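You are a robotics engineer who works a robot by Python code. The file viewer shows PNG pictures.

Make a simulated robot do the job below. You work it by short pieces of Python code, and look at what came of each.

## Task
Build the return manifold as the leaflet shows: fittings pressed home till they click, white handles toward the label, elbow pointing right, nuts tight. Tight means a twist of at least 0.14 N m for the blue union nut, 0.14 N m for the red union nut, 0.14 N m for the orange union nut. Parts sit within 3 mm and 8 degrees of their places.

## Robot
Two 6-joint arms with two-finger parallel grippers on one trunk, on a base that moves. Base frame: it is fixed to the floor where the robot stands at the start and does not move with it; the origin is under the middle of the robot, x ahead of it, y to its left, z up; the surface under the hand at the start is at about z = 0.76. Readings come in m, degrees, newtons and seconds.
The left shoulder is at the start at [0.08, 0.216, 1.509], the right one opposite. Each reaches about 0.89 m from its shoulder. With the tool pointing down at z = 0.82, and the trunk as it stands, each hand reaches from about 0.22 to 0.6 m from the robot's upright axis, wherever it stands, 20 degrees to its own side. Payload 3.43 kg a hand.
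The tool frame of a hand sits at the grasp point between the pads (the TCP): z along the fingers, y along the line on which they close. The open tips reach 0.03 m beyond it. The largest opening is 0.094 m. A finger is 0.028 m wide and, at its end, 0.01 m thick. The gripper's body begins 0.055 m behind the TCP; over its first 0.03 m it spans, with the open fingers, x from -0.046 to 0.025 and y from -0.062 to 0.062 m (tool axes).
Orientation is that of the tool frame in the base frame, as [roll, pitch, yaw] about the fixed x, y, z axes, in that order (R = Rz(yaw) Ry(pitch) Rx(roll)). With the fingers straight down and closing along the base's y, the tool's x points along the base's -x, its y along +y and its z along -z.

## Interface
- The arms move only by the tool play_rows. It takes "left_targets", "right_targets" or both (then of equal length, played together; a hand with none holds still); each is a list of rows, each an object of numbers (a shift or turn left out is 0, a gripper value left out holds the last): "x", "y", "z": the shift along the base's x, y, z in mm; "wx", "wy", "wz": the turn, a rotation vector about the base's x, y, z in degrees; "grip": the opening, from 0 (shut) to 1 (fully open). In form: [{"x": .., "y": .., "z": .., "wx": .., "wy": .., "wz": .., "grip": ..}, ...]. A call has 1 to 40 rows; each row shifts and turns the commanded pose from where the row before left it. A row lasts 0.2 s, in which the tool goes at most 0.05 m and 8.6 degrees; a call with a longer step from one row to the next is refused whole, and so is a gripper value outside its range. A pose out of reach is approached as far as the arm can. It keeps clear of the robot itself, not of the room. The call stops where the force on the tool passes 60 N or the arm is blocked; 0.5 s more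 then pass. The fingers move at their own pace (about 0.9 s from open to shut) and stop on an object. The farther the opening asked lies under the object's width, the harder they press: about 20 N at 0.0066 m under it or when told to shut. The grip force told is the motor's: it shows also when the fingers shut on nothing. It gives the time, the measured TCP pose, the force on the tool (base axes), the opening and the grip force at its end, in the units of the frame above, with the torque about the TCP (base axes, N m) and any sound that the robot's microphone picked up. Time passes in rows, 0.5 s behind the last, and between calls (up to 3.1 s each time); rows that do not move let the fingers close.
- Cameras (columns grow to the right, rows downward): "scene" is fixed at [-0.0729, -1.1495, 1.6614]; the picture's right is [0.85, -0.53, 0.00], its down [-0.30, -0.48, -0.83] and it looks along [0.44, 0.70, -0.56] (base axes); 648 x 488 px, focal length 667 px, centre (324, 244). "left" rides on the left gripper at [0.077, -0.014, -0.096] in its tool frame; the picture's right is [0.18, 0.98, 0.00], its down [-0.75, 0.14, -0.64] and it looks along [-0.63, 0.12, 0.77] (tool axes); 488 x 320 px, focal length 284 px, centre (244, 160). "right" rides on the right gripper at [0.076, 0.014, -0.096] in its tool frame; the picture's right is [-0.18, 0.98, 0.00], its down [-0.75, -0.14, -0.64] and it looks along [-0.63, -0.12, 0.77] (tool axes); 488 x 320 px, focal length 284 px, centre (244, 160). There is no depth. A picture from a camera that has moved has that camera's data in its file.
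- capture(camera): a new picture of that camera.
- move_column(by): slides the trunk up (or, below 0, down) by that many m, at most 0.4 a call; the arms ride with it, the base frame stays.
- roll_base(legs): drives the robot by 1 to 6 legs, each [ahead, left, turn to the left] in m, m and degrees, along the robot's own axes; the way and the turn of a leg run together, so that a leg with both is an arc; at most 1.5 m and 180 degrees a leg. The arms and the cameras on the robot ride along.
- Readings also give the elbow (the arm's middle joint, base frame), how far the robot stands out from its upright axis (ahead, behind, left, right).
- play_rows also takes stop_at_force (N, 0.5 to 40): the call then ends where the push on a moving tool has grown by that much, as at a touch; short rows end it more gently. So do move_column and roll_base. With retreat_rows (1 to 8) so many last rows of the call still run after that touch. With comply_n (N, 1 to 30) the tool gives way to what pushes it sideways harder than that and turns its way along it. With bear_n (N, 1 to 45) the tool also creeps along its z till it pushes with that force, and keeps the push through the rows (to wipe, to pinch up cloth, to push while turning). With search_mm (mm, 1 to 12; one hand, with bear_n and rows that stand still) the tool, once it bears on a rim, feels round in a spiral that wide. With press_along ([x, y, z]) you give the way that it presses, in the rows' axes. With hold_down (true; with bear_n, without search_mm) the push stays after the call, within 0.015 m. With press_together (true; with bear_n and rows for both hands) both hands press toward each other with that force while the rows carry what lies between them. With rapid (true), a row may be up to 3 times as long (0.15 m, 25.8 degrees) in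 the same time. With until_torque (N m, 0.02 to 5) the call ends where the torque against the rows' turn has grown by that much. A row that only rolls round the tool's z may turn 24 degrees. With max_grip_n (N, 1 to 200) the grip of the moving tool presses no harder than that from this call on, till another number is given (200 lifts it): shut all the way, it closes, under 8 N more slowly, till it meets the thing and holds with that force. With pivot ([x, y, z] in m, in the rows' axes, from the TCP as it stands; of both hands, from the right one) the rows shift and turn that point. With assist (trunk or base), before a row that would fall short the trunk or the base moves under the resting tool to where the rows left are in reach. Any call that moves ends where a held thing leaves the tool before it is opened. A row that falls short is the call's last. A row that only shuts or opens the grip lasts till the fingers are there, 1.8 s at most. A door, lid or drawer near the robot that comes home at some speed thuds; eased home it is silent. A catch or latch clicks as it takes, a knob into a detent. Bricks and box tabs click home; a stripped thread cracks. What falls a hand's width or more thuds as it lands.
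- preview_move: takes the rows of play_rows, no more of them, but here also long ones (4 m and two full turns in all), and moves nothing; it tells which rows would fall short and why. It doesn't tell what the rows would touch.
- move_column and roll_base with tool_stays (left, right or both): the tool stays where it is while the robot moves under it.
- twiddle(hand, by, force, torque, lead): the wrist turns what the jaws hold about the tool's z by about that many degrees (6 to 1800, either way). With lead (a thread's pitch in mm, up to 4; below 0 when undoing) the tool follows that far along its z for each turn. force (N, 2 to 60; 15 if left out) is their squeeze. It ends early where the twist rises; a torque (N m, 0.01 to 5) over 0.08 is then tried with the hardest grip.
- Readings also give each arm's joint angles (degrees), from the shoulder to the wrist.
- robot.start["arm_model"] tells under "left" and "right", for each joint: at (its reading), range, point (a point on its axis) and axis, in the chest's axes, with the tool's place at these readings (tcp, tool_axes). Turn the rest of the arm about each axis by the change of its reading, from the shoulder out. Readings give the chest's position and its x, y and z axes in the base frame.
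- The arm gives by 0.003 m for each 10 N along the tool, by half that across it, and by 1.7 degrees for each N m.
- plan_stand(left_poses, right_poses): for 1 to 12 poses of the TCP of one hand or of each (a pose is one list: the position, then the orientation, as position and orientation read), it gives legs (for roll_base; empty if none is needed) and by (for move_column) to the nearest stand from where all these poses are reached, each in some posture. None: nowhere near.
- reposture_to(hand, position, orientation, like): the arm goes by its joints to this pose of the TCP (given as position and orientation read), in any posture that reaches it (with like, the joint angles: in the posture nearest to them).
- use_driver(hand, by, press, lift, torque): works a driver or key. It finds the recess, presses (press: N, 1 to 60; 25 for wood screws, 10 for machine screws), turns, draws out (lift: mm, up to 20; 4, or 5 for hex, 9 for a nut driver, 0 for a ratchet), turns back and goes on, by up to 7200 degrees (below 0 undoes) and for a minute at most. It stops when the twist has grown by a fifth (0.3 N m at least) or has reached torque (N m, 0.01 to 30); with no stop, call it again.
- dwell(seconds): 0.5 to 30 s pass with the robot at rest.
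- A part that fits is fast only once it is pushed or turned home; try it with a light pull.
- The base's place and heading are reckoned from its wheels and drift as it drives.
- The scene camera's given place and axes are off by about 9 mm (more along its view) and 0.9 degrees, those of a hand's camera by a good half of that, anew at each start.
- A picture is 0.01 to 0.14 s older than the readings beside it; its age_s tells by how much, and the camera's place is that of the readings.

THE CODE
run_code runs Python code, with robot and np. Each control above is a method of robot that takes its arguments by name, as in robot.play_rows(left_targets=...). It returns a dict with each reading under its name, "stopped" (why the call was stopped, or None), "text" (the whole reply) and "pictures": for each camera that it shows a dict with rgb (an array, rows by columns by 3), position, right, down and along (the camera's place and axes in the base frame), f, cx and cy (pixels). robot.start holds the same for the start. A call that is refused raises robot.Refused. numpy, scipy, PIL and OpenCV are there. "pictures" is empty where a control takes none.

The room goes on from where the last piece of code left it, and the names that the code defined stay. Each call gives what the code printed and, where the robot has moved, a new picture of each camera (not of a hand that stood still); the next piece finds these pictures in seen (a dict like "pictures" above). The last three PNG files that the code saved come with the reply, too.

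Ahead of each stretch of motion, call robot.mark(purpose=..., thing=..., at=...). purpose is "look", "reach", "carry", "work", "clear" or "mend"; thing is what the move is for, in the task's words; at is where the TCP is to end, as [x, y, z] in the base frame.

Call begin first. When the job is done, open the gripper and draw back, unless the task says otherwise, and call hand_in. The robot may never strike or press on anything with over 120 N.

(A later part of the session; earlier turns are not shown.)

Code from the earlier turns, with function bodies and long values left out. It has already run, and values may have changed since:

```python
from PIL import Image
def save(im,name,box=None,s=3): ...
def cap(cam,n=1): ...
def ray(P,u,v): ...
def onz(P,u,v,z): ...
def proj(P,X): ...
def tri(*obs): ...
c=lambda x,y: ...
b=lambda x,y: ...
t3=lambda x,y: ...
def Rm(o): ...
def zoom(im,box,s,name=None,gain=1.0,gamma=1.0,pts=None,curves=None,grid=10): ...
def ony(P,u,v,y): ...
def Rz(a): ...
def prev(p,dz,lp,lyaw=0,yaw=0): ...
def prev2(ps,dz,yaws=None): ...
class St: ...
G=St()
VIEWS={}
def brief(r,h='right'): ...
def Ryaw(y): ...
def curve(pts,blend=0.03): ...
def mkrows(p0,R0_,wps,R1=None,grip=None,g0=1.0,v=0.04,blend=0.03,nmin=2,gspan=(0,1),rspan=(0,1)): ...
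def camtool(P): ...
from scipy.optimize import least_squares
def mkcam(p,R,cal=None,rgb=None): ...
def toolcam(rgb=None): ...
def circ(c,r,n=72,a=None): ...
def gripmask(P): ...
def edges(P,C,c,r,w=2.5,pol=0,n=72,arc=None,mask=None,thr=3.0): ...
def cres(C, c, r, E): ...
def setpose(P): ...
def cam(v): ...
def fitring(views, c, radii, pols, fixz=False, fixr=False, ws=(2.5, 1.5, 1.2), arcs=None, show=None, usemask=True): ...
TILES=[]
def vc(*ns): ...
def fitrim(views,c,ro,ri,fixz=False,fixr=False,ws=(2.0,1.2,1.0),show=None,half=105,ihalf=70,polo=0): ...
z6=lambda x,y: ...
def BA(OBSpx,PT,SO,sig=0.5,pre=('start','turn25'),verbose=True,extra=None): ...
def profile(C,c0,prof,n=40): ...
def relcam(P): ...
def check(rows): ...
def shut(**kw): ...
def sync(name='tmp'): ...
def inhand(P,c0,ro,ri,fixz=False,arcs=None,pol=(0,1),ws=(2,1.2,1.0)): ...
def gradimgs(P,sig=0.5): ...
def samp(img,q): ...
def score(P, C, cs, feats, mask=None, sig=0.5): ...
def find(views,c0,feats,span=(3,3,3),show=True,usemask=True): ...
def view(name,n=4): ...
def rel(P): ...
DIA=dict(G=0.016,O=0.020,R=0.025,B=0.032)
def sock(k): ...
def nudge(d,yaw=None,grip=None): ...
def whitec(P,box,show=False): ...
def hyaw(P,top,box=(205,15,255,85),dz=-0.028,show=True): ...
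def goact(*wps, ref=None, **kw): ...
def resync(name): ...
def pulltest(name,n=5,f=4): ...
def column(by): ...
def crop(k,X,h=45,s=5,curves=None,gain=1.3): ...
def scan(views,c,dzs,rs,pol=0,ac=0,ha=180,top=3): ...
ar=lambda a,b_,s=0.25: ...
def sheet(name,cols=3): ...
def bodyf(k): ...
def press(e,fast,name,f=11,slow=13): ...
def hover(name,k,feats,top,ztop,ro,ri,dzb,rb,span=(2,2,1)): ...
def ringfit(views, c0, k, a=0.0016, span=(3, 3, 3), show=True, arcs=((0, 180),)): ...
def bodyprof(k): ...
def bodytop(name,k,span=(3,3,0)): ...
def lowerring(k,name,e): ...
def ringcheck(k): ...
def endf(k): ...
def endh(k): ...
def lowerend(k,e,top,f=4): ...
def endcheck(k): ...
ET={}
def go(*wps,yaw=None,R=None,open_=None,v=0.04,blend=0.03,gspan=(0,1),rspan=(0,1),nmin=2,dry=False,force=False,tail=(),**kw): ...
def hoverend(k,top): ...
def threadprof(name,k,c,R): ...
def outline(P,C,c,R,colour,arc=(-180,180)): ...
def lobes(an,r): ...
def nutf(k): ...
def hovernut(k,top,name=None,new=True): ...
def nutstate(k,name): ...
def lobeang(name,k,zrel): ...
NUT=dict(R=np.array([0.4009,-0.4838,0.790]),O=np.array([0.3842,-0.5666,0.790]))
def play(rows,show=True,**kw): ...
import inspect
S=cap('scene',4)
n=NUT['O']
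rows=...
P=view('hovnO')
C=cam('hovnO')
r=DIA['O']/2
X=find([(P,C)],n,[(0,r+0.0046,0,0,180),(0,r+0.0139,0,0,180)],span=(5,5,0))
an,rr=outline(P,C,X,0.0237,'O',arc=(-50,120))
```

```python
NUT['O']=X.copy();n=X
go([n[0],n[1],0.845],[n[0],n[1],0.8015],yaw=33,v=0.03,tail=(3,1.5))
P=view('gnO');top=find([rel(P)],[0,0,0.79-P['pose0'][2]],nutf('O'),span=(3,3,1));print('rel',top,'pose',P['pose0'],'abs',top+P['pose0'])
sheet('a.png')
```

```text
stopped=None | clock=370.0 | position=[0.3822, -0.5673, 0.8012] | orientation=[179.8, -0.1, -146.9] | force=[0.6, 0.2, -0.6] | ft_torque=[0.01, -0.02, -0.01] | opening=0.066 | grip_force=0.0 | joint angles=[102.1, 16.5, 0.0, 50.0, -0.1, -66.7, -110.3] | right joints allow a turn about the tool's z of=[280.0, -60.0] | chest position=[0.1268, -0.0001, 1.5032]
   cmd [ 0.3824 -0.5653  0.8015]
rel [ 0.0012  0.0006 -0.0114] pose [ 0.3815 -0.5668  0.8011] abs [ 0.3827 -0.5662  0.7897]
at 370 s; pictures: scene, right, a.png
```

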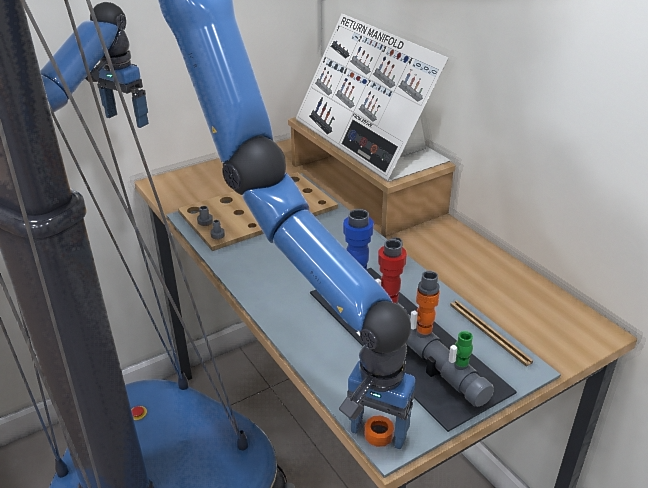

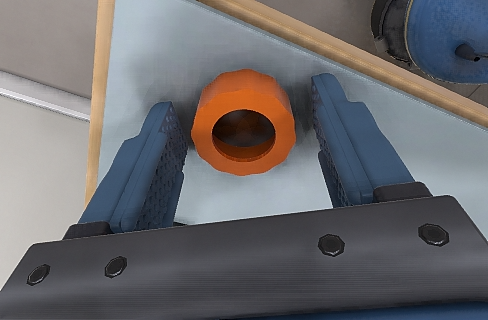

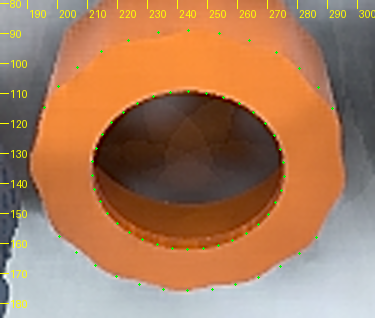

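```python
play([dict(x=0.8,y=0.4,grip=0.0)]+[dict(grip=0.0)]*0)
if G.last['right_opening']>0.052: shut()
robot.mark(purpose='carry',thing='orange union nut',at=[0.5615,-0.4576,0.96])
play([dict(z=z) for z in(2,4,5,5,4)])
P=view('gnO2');top=find([rel(P)],[0,0,-0.0114],nutf('O'),span=(3,3,4));print('rel',top,'pose',P['pose0'])
sheet('a.png')
```

```text
stopped=None | clock=371.2 | position=[0.3816, -0.5674, 0.8006] | orientation=[179.8, -0.1, -146.9] | force=[-0.1, 0.9, 0.4] | ft_torque=[0.01, 0.01, -0.03] | opening=0.0473 | grip_force=20.4 | joint angles=[101.9, 16.5, 0.0, 50.1, -0.2, -66.7, -110.2] | right joints allow a turn about the tool's z of=[280.0, -60.0] | chest position=[0.1268, -0.0001, 1.5032]
   cmd [ 0.3832 -0.5649  0.8015]
stopped=None | clock=372.6 | position=[0.3812, -0.5669, 0.8208] | orientation=[179.8, -0.1, -146.9] | force=[-0.5, 0.2, -0.3] | ft_torque=[0.0, 0.01, -0.01] | opening=0.0473 | grip_force=19.8 | joint angles=[102.0, 14.4, 0.0, 57.1, -0.1, -71.6, -110.3] | right joints allow a turn about the tool's z of=[280.0, -60.0] | chest position=[0.1268, 0.0, 1.5032]
   cmd [ 0.3832 -0.5649  0.8215]
rel [ 0.0004  0.0009 -0.0116] pose [ 0.3815 -0.5665  0.8206]
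at 373 s; pictures: scene, right, a.png
```

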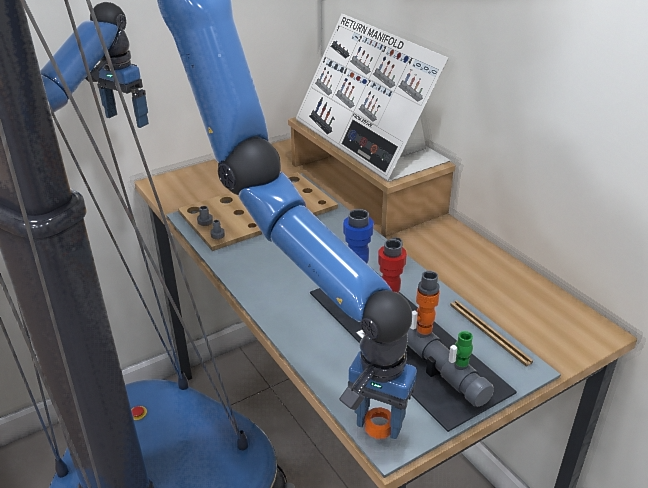

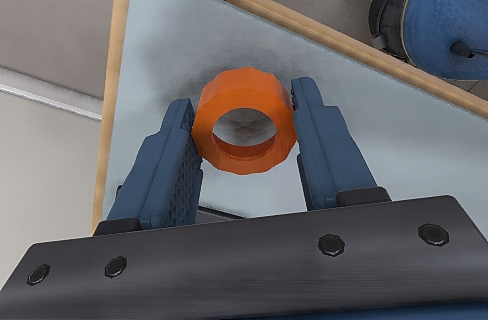

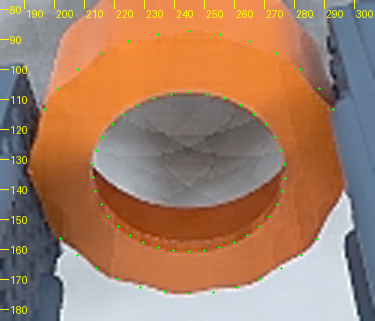

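```python
t=ET['O'][:2]-top[:2]
go([0.42,-0.525,0.85],[0.44,-0.50,0.98],[0.47,-0.485,1.012],[t[0],t[1],1.012],[t[0],t[1],0.982],v=0.03,blend=0.02,tail=(2,1))
P=view('overnO');top=find([rel(P)],top+[0,0,-0.005],nutf('O'),span=(2,2,8),show=False);print(top)
top,e=hovernut('O',top,new=False)
```

```text
stopped=None | clock=376.1 | position=[0.5599, -0.4598, 0.9799] | orientation=[179.8, -0.1, -146.9] | force=[0.5, 0.2, -0.6] | ft_torque=[0.01, 0.01, 0.0] | opening=0.0473 | grip_force=20.1 | joint angles=[72.5, 7.8, 0.0, 95.4, -0.1, -103.4, -80.9] | right joints allow a turn about the tool's z of=[250.0, -90.0] | chest position=[0.1271, 0.0002, 1.5032]
   cmd [ 0.5615 -0.4585  0.982 ]
[ 0.0004  0.0007 -0.0115]
in hand [ 0.0004  0.0007 -0.0115] pose [ 0.56   -0.4594  0.9807] end [ 0.5591 -0.4564  0.9583] err [-0.0013  0.0023] by axis [0.0015 0.0011] lag [-0.0015 -0.0009 -0.0013]
at 376 s; pictures: scene, right, a.png
```

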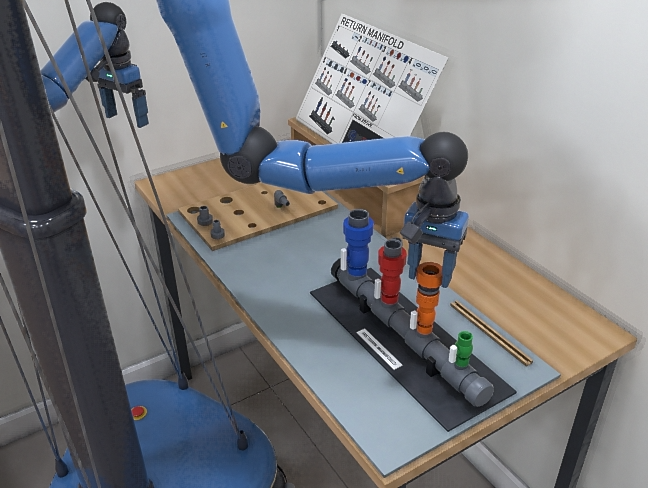

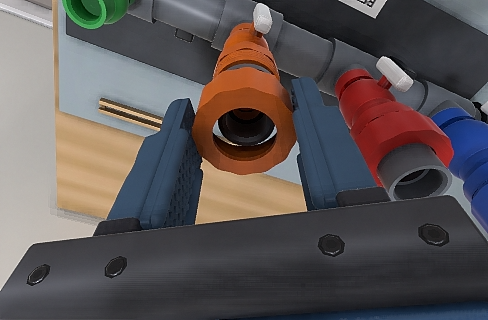

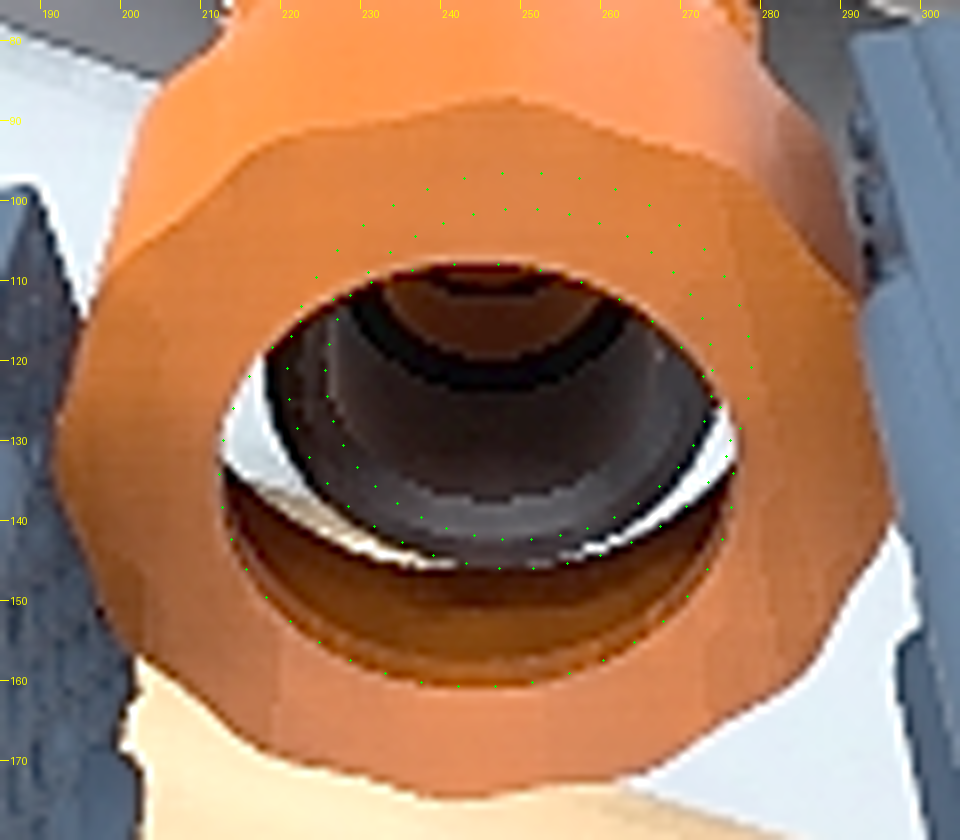

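```python
C=cam('overnO');P=VIEWS['overnO'];r=0.010
# hand-picked edge points (8x zoom from 185,75)
zp=lambda pts:np.array([[185+x/8,75+y/8] for x,y in pts])
outer=zp([(264,360),(268,410),(290,460),(330,505),(380,540),(440,562),(570,560),(620,535),(680,480),(722,410)])
bore=zp([(333,330),(337,380),(365,440),(420,485),(495,503),(570,485),(625,440),(652,380),(654,335)])
def f(x):
    c=np.r_[x[:2],0.9583]
    return np.r_[cres(C,c,0.014,outer),cres(C,c+[0,0,-0.0025],0.0102,bore)]
s=least_squares(f,ET['O'][:2],x_scale=1e-3);print(s.x,np.round(s.fun,1))
X=np.r_[s.x,0.9583]
print('err',X[:2]-top[:2]-P['pose0'][:2])
TILES.append(zoom(P['rgb'],(205,95,285,165),10,gain=1.5,gamma=0.7,curves=profile(C,X,[(0,r+0.004),(0,r+0.0017),(-0.0025,0.0102)])))
TILES.append(zoom(P['rgb'],(205,95,285,165),10,gain=1.5,gamma=0.7,curves=profile(C,ET['O'],[(0,r+0.004),(0,r+0.0017),(-0.0025,0.0102)])));sheet('a.png')
```

```text
[ 0.5596 -0.4578] [ 0.1  0.   0.2  0.5  0.3  0.1 -0.4  0.1  0.7 -0.   0.3  0.8  0.4 -0.3 -0.7 -0.4  0.2  0.8  0.7]
err [-0.0007  0.0009]
at 376 s; pictures: a.png
```

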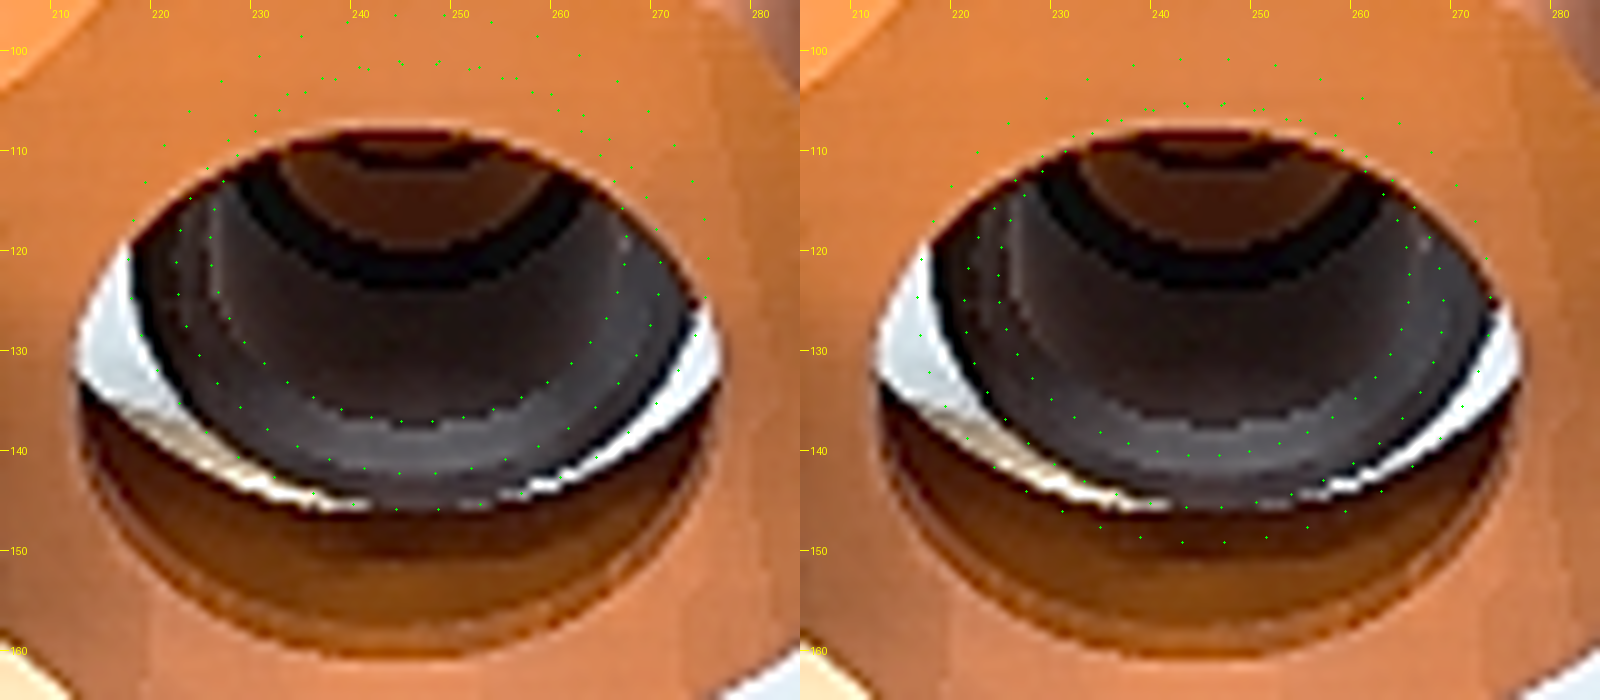

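```python
rows=[dict(x=-1.0,y=0.4,z=-2),dict(z=-2),dict(z=-2)]+[dict(z=-1.5)]*3+[dict(z=-2.5)]*4+[dict(z=-1.0)]*6
r=play(rows,stop_at_force=3);P=resync('onO')
top=find([rel(P)],top,nutf('O'),span=(2,2,3),show=False);print('nut top abs',top+P['pose0'],'rel',top)
zoom(P['rgb'],(165,30,325,200),6,'a.png',gain=1.5,gamma=0.7,curves=profile(rel(P)[1],top,[(0,0.0146)]));
```

```text
stopped=stopped in row 7 (right hand): the force on the tool changed by as much as was asked; the commanded pose now lies on the row's line, as far along as the tool got | clock=378.0 | position=[0.5606, -0.4611, 0.9722] | orientation=[179.8, -0.1, -146.9] | force=[-0.1, 0.6, 0.7] | ft_torque=[0.01, 0.0, 0.0] | opening=0.0473 | grip_force=20.3 | joint angles=[72.6, 7.5, 0.0, 94.4, -0.1, -102.0, -81.0] | right joints allow a turn about the tool's z of=[250.0, -90.0] | chest position=[0.1273, -0.0003, 1.5032] | stopped in row 7 (right hand)=the force on the tool changed by as much as was asked; the commanded pose now lies on the row's line, as far along as the tool got
   cmd [ 0.5605 -0.4581  0.9555]
nut top abs [ 0.5604 -0.4596  0.9614] rel [ 0.0004  0.0007 -0.0115]
at 378 s; pictures: scene, right, a.png
```

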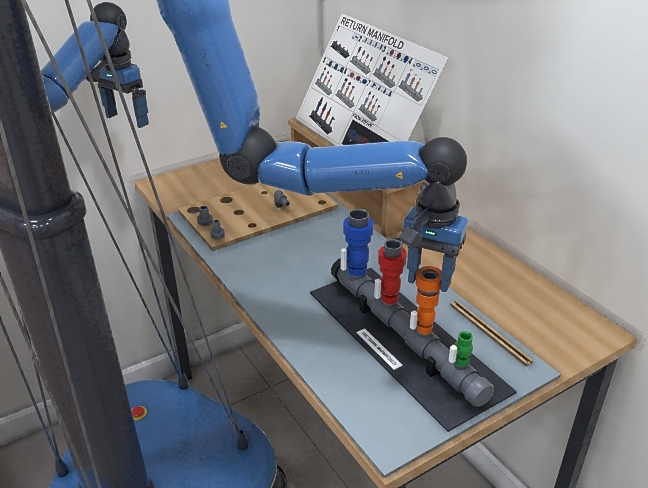

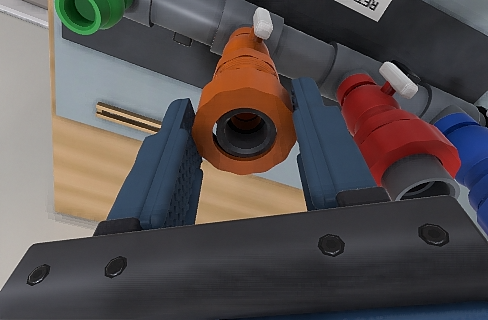

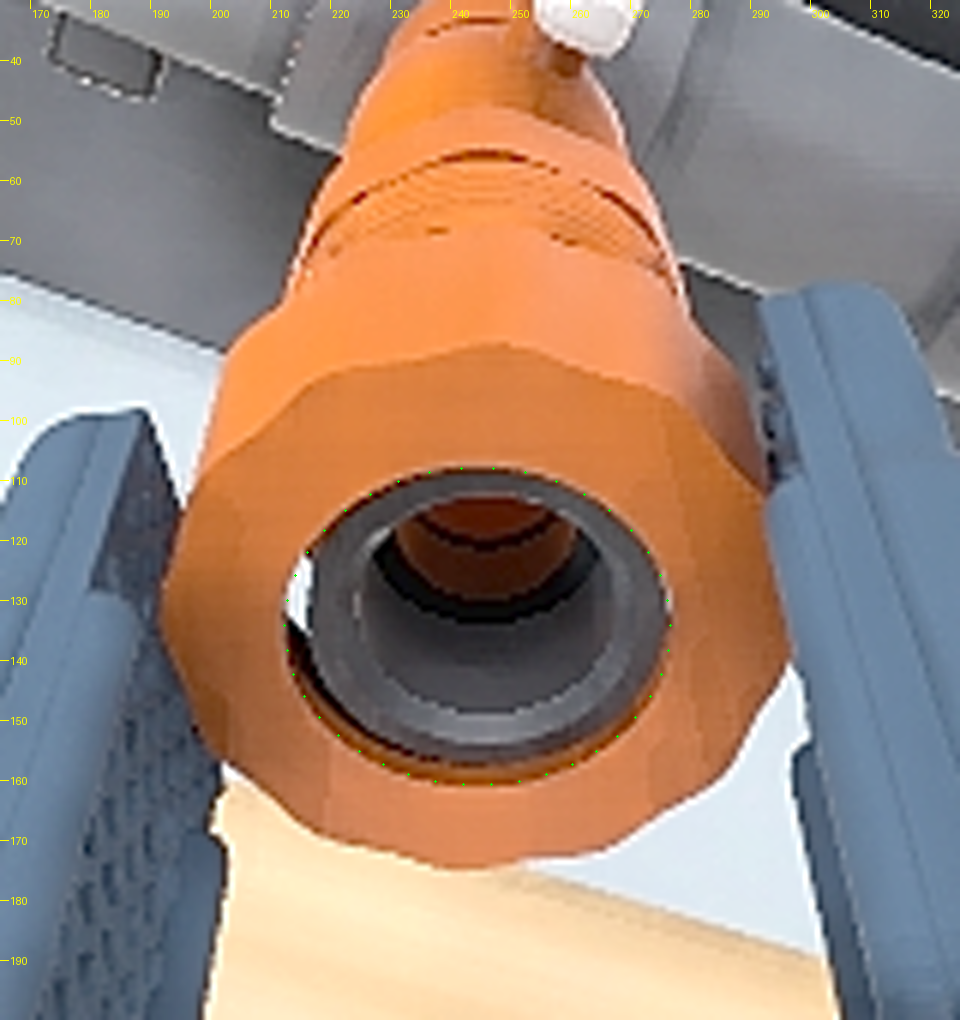

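```python
C=cam('onO');P=VIEWS['onO']
X=find([(P,C)],[0.5605,-0.4580,0.9583],[(0,0.0117,1,0,180),(-0.0025,0.0102,1,0,70),(0,0.014,-1,90,15)],span=(2,2,0),usemask=False,show=False)
print(X,'err',X[:2]-top[:2]-P['pose0'][:2],'pose',P['pose0'],'cmd',G.p)
TILES.append(zoom(P['rgb'],(205,100,285,170),10,gain=1.5,gamma=0.7,curves=profile(C,X,[(0,0.014),(0,0.0117),(-0.0025,0.0102)])));sheet('a.png')
```

```text
[ 0.5614 -0.4583  0.9583] err [0.001  0.0013] pose [ 0.56   -0.4603  0.9729] cmd [ 0.5605 -0.4581  0.9719]
at 378 s; pictures: a.png
```

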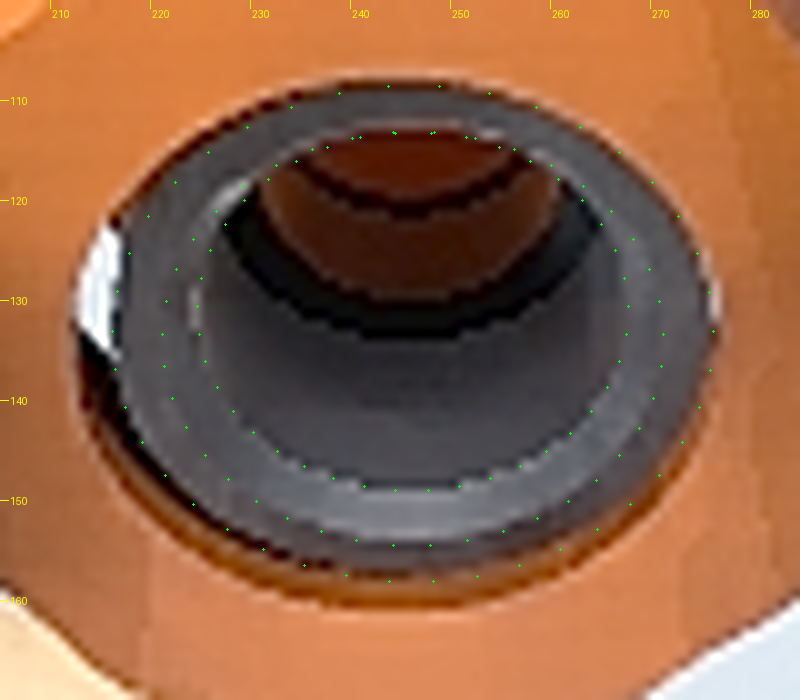

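```python
rows=[dict(x=1.0,y=1.1,z=1.0),dict(z=-0.5),dict(z=-1),dict(z=-1),dict(z=-1.5),dict(z=-1.5)]+[dict(z=-2.5)]*3+[dict(z=-1.0)]*6
r=play(rows,stop_at_force=3);P=resync('onO2')
top=find([rel(P)],top,nutf('O'),span=(2,2,3),show=False);print('nut top abs',top+P['pose0'],'rel',top)
zoom(P['rgb'],(165,30,325,200),6,'a.png',gain=1.5,gamma=0.7,curves=profile(rel(P)[1],top,[(0,0.0146)]));
```

```text
stopped=stopped in row 15 (right hand): the force on the tool changed by as much as was asked; the commanded pose now lies on the row's line, as far along as the tool got | clock=381.4 | position=[0.5608, -0.459, 0.9575] | orientation=[179.8, -0.1, -146.9] | force=[-0.4, -0.7, 0.5] | ft_torque=[0.03, 0.03, 0.01] | opening=0.0473 | grip_force=20.3 | joint angles=[72.4, 7.3, 0.0, 91.8, -0.1, -99.4, -80.8] | right joints allow a turn about the tool's z of=[250.0, -90.0] | chest position=[0.1267, 0.0001, 1.5032] | stopped in row 15 (right hand)=the force on the tool changed by as much as was asked; the commanded pose now lies on the row's line, as far along as the tool got
   cmd [ 0.5615 -0.457   0.9539]
nut top abs [ 0.5614 -0.4578  0.9452] rel [ 0.0006  0.0007 -0.0122]
at 381 s; pictures: scene, right, a.png
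```

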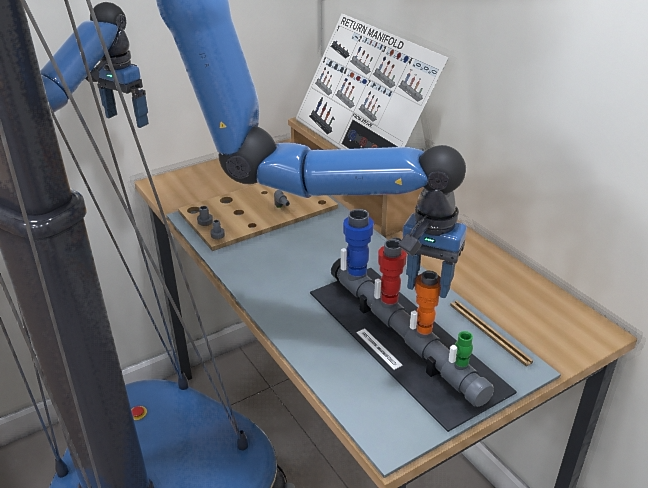

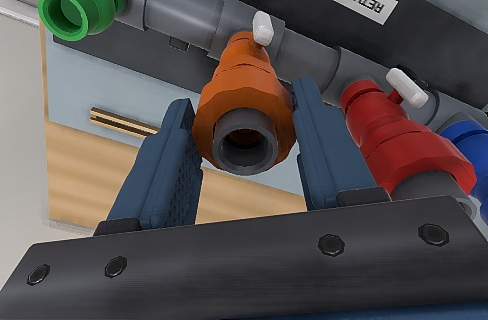

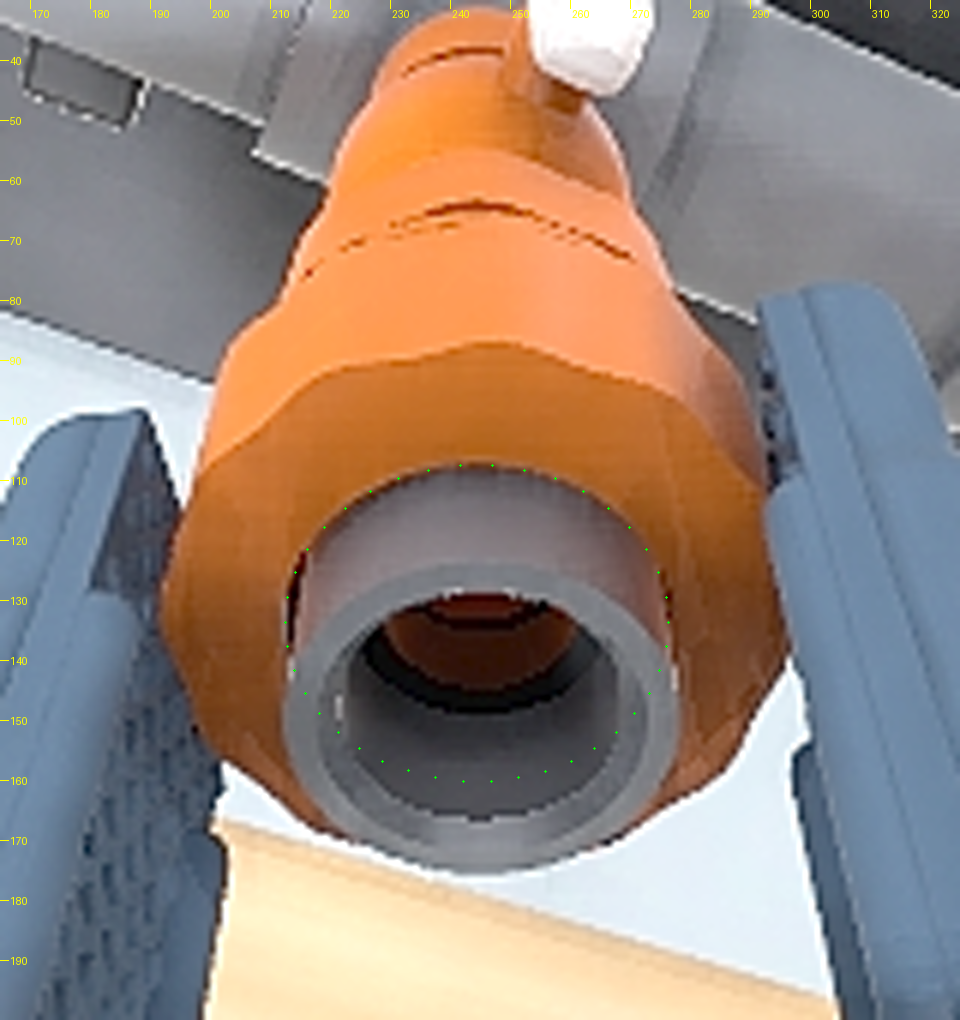

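```python
robot.mark(purpose='work',thing='orange union nut',at=[0.561,-0.4585,0.951])
rows=[dict(wz=w) for w in [-8,-14]+[-20]*10+[-12]]
r=play(rows,bear_n=4,until_torque=0.15)
X,dz=nutstate('O','st1O')
```

```text
stopped=None | clock=384.6 | position=[0.563, -0.4583, 0.9559] | orientation=[179.6, -0.2, -21.1] | force=[1.5, -2.1, 3.0] | ft_torque=[-0.01, 0.05, 0.07] | opening=0.0473 | grip_force=20.4 | joint angles=[72.2, 7.0, 0.0, 92.0, -0.2, -98.6, 153.7] | right joints allow a turn about the tool's z of=[10.0, -320.0] | chest position=[0.1268, 0.0001, 1.5032]
   cmd [ 0.5615 -0.457   0.9564]
end top [ 0.5616 -0.4579  0.9579] nut top below end top mm -13.9 pose [ 0.5627 -0.4584  0.9572]
at 385 s; pictures: scene, right, a.png
```

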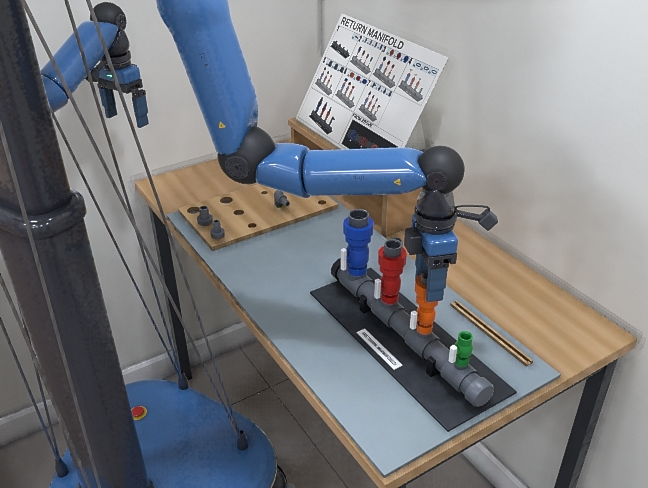

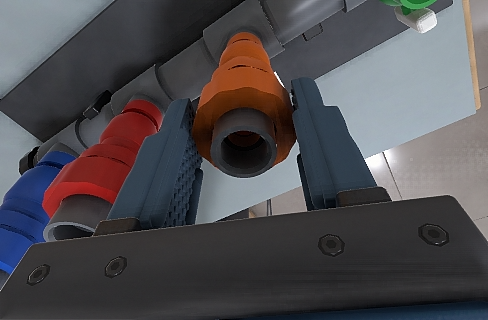

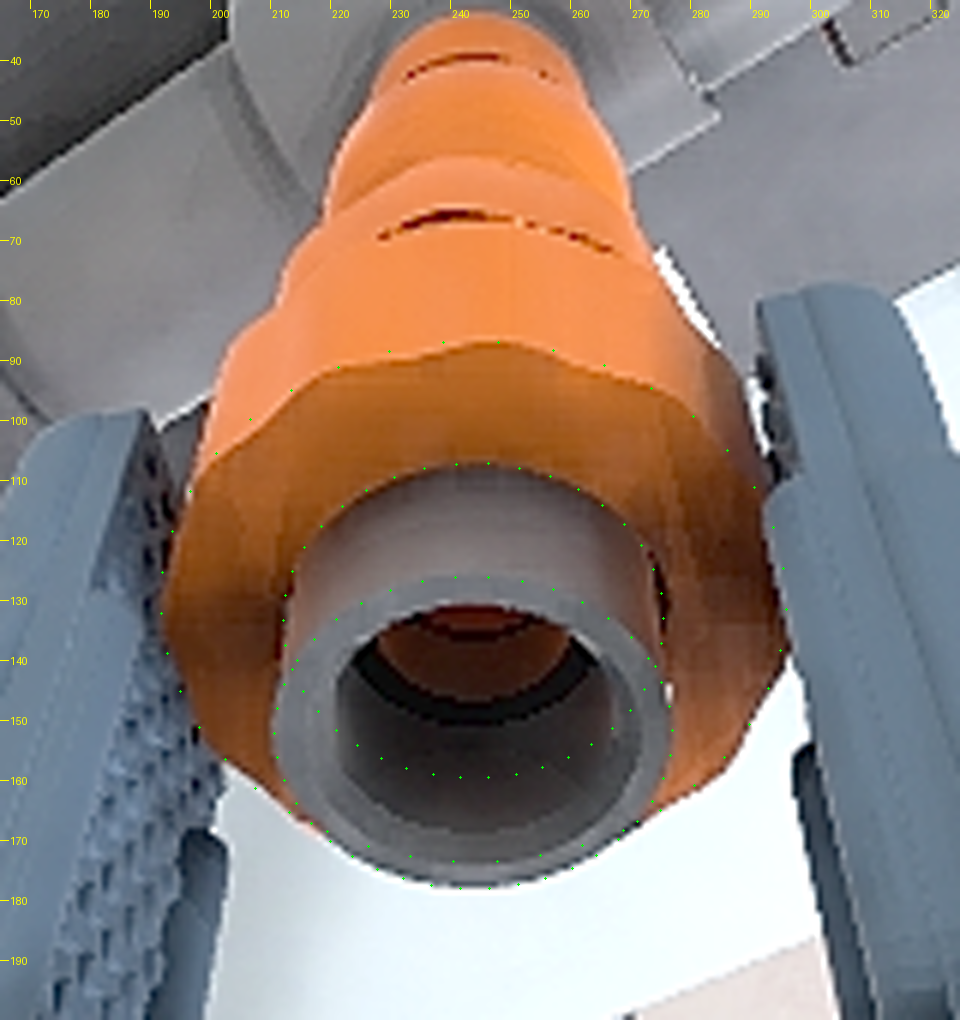

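```python
r=robot.twiddle(hand='right',by=1440,force=15,torque=0.22,lead=2.5);G.last=r;print(r['text'][:900])
X,dz=nutstate('O','tw1O')
```

```text
clock: 450.4
left_position: [0.3057, 0.3514, 1.0352]
left_orientation: [-179.9, 0.1, -155.1]
left_force: [0.2, 0.1, 0.1]
left_mean force: [0.14, -0.02, 0.06]
left_ft_torque: [-0.01, 0.01, 0.0]
left_opening: 0.0941
left_grip_force: 0.0
left_joint angles: [7.1, -17.4, 0.0, 131.3, 0.1, -113.7, -7.1]
left_elbow: [0.0461, 0.1896, 1.1451]
right_position: [0.5604, -0.4591, 0.9502]
right_orientation: [-180.0, 0.0, 85.1]
right_force: [0.2, -0.4, -0.1]
right_mean force: [-0.08, 0.01, 0.14]
right_ft_torque: [0.0, 0.0, 0.0]
right_opening: 0.0722
right_grip_force: 0.0
right_joint angles: [72.3, 7.2, 0.0, 90.6, -0.1, -97.8, 47.3]
right_elbow: [0.3449, -0.2245, 1.1514]
trunk travel left (down, up): [-0.835, 0.005]
robot x, y, heading: [0.1239, 0.0016, 24.6]
stands out: [0.357, 0.407, 0.352, 0.646]
chest position: [0.1269, 0.0001, 1.5032]
chest axes: [[0.9074, 0.4203, -0.0001], [-0.4203, 0.9074, 0.0001]
end top [ 0.5615 -0.458   0.9583] nut top below end top mm -19.3 pose [ 0.5615 -0.4577  0.95  ]
at 450 s; pictures: scene, right, a.png
```

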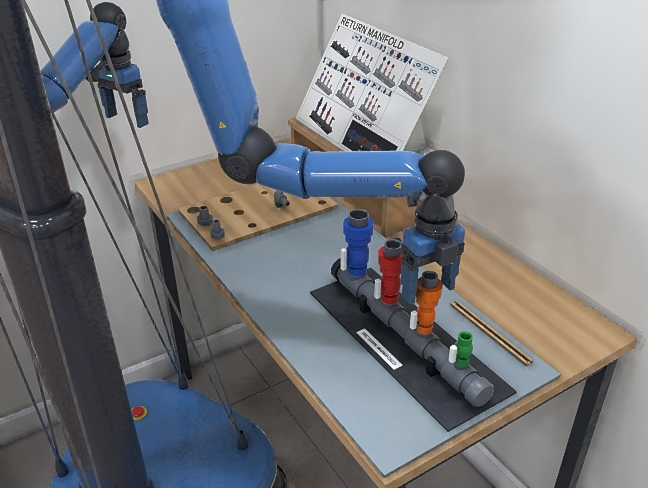

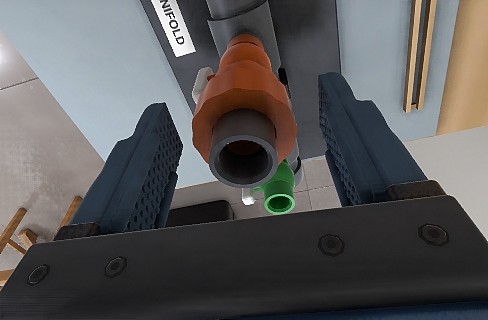

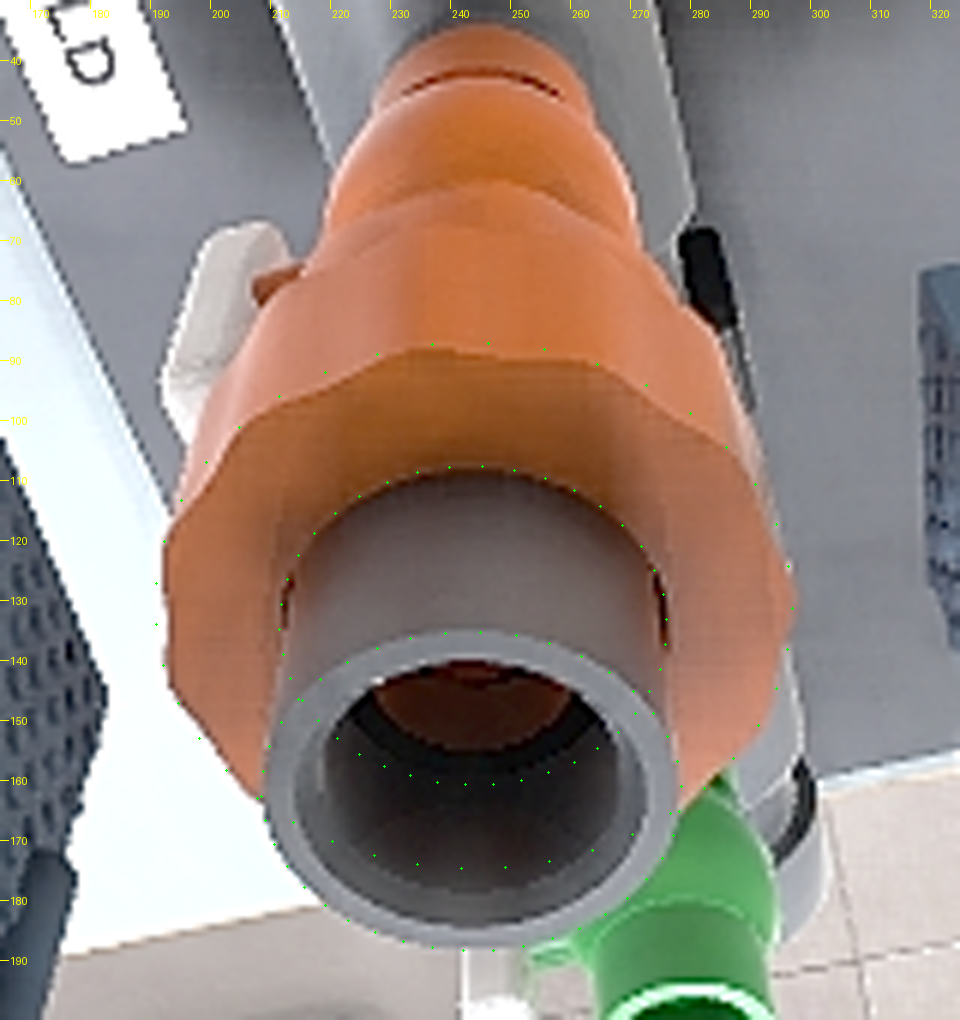

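```python
print(r['text'][900:])
print({k:v for k,v in r.items() if k not in('text','pictures') and not k.startswith(('left_','right_'))})
for k in ['mid','aboveG','hoverG','gG']:
    print(k,VIEWS[k]['pose0'],VIEWS[k]['ori'])
    crop(k,np.array([0.59,0.145,0.80]),h=45,s=5)
sheet('a.png')
S=cap('scene',6)
zoom(S['rgb'],(180,170,350,260),8,'b.png',gain=1.4,gamma=0.8);
```

```text
, [0.0001, 0.0, 1.0]]
fingers rolled: 841.0
strokes: 7
stopped: the twist at the wrist rose to the torque asked for
{'stopped': 'the twist at the wrist rose to the torque asked for', 'clock': 450.4, 'trunk travel left (down, up)': [-0.835, 0.005], 'robot x, y, heading': [0.1239, 0.0016, 24.6], 'stands out': [0.357, 0.407, 0.352, 0.646], 'chest position': [0.1269, 0.0001, 1.5032], 'chest axes': [[0.9074, 0.4203, -0.0001], [-0.4203, 0.9074, 0.0001], [0.0001, 0.0, 1.0]], 'fingers rolled': 841.0, 'strokes': 7}
mid [0.596  0.1199 0.9991] [-179.9   -0.1  179.9]
aboveG [0.5889 0.2398 0.9959] [-179.9   -0.2  179.9]
hoverG [0.5887 0.24   0.9115] [-180.    -0.1  179.9]
gG [0.5908 0.2276 0.844 ] [-179.9   -0.2  179.9]
at 450 s; pictures: a.png, b.png
```

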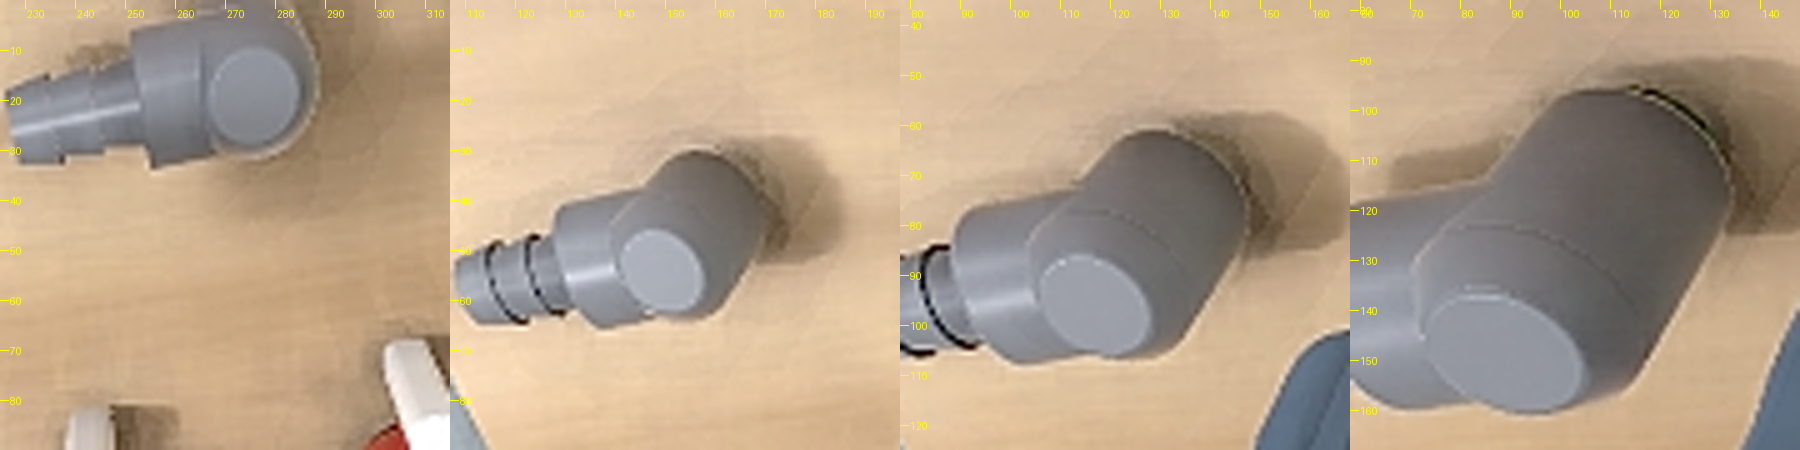

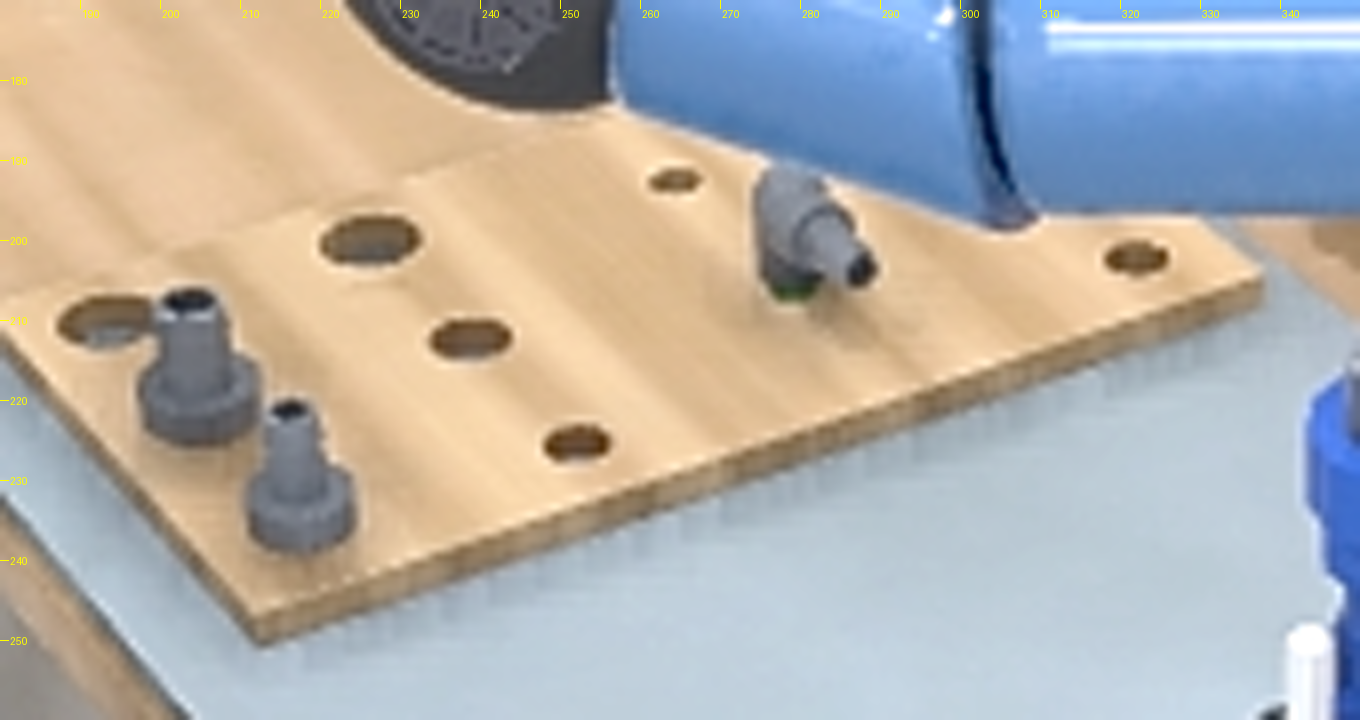

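```python
ks=['mid','aboveG','hoverG','gG']
E0,res=tri(*[(cam(k),)+uv for k,uv in zip(ks,[(275.8,19.4),(149.4,53.8),(116.8,95.8),(89,147.4)])]);print(E0,res)
c,rr,rms,nn=fitring(vc(*ks),E0,[0.0078],[-1],show=False,usemask=False);print(c,rr,rms,nn)
E0=c
def cyl(C,p0,p1,r,n=24):
    a=(p1-p0)/np.linalg.norm(p1-p0);u=np.cross(a,[0.3,0.1,0.95]);u/=np.linalg.norm(u);w=np.cross(a,u);t=np.linspace(0,2*np.pi,n,endpoint=False)
    ring=r*(np.outer(np.cos(t),u)+np.outer(np.sin(t),w));return [proj(C,p0+ring),proj(C,p1+ring)]
for k in ks:
    P=VIEWS[k];C=cam(k);u,v=proj(C,E0+[0,-0.018,-0.015]);h={'mid':45,'aboveG':45,'hoverG':60,'gG':75}[k];x0,y0=int(max(0,u-h)),int(max(0,v-h))
    TILES.append(zoom(P['rgb'],(x0,y0,x0+2*h,y0+2*h),int(470/h),gain=1.3,gamma=0.75,curves=profile(C,E0,[(0,rr[0])])))
sheet('a.png')
```

```text
[0.5912 0.1475 0.8233] [0.0008, 0.0005, 0.0002, 0.0014]
[0.5919 0.1476 0.8232] [0.0077] 0.34 259
at 450 s; pictures: a.png
```

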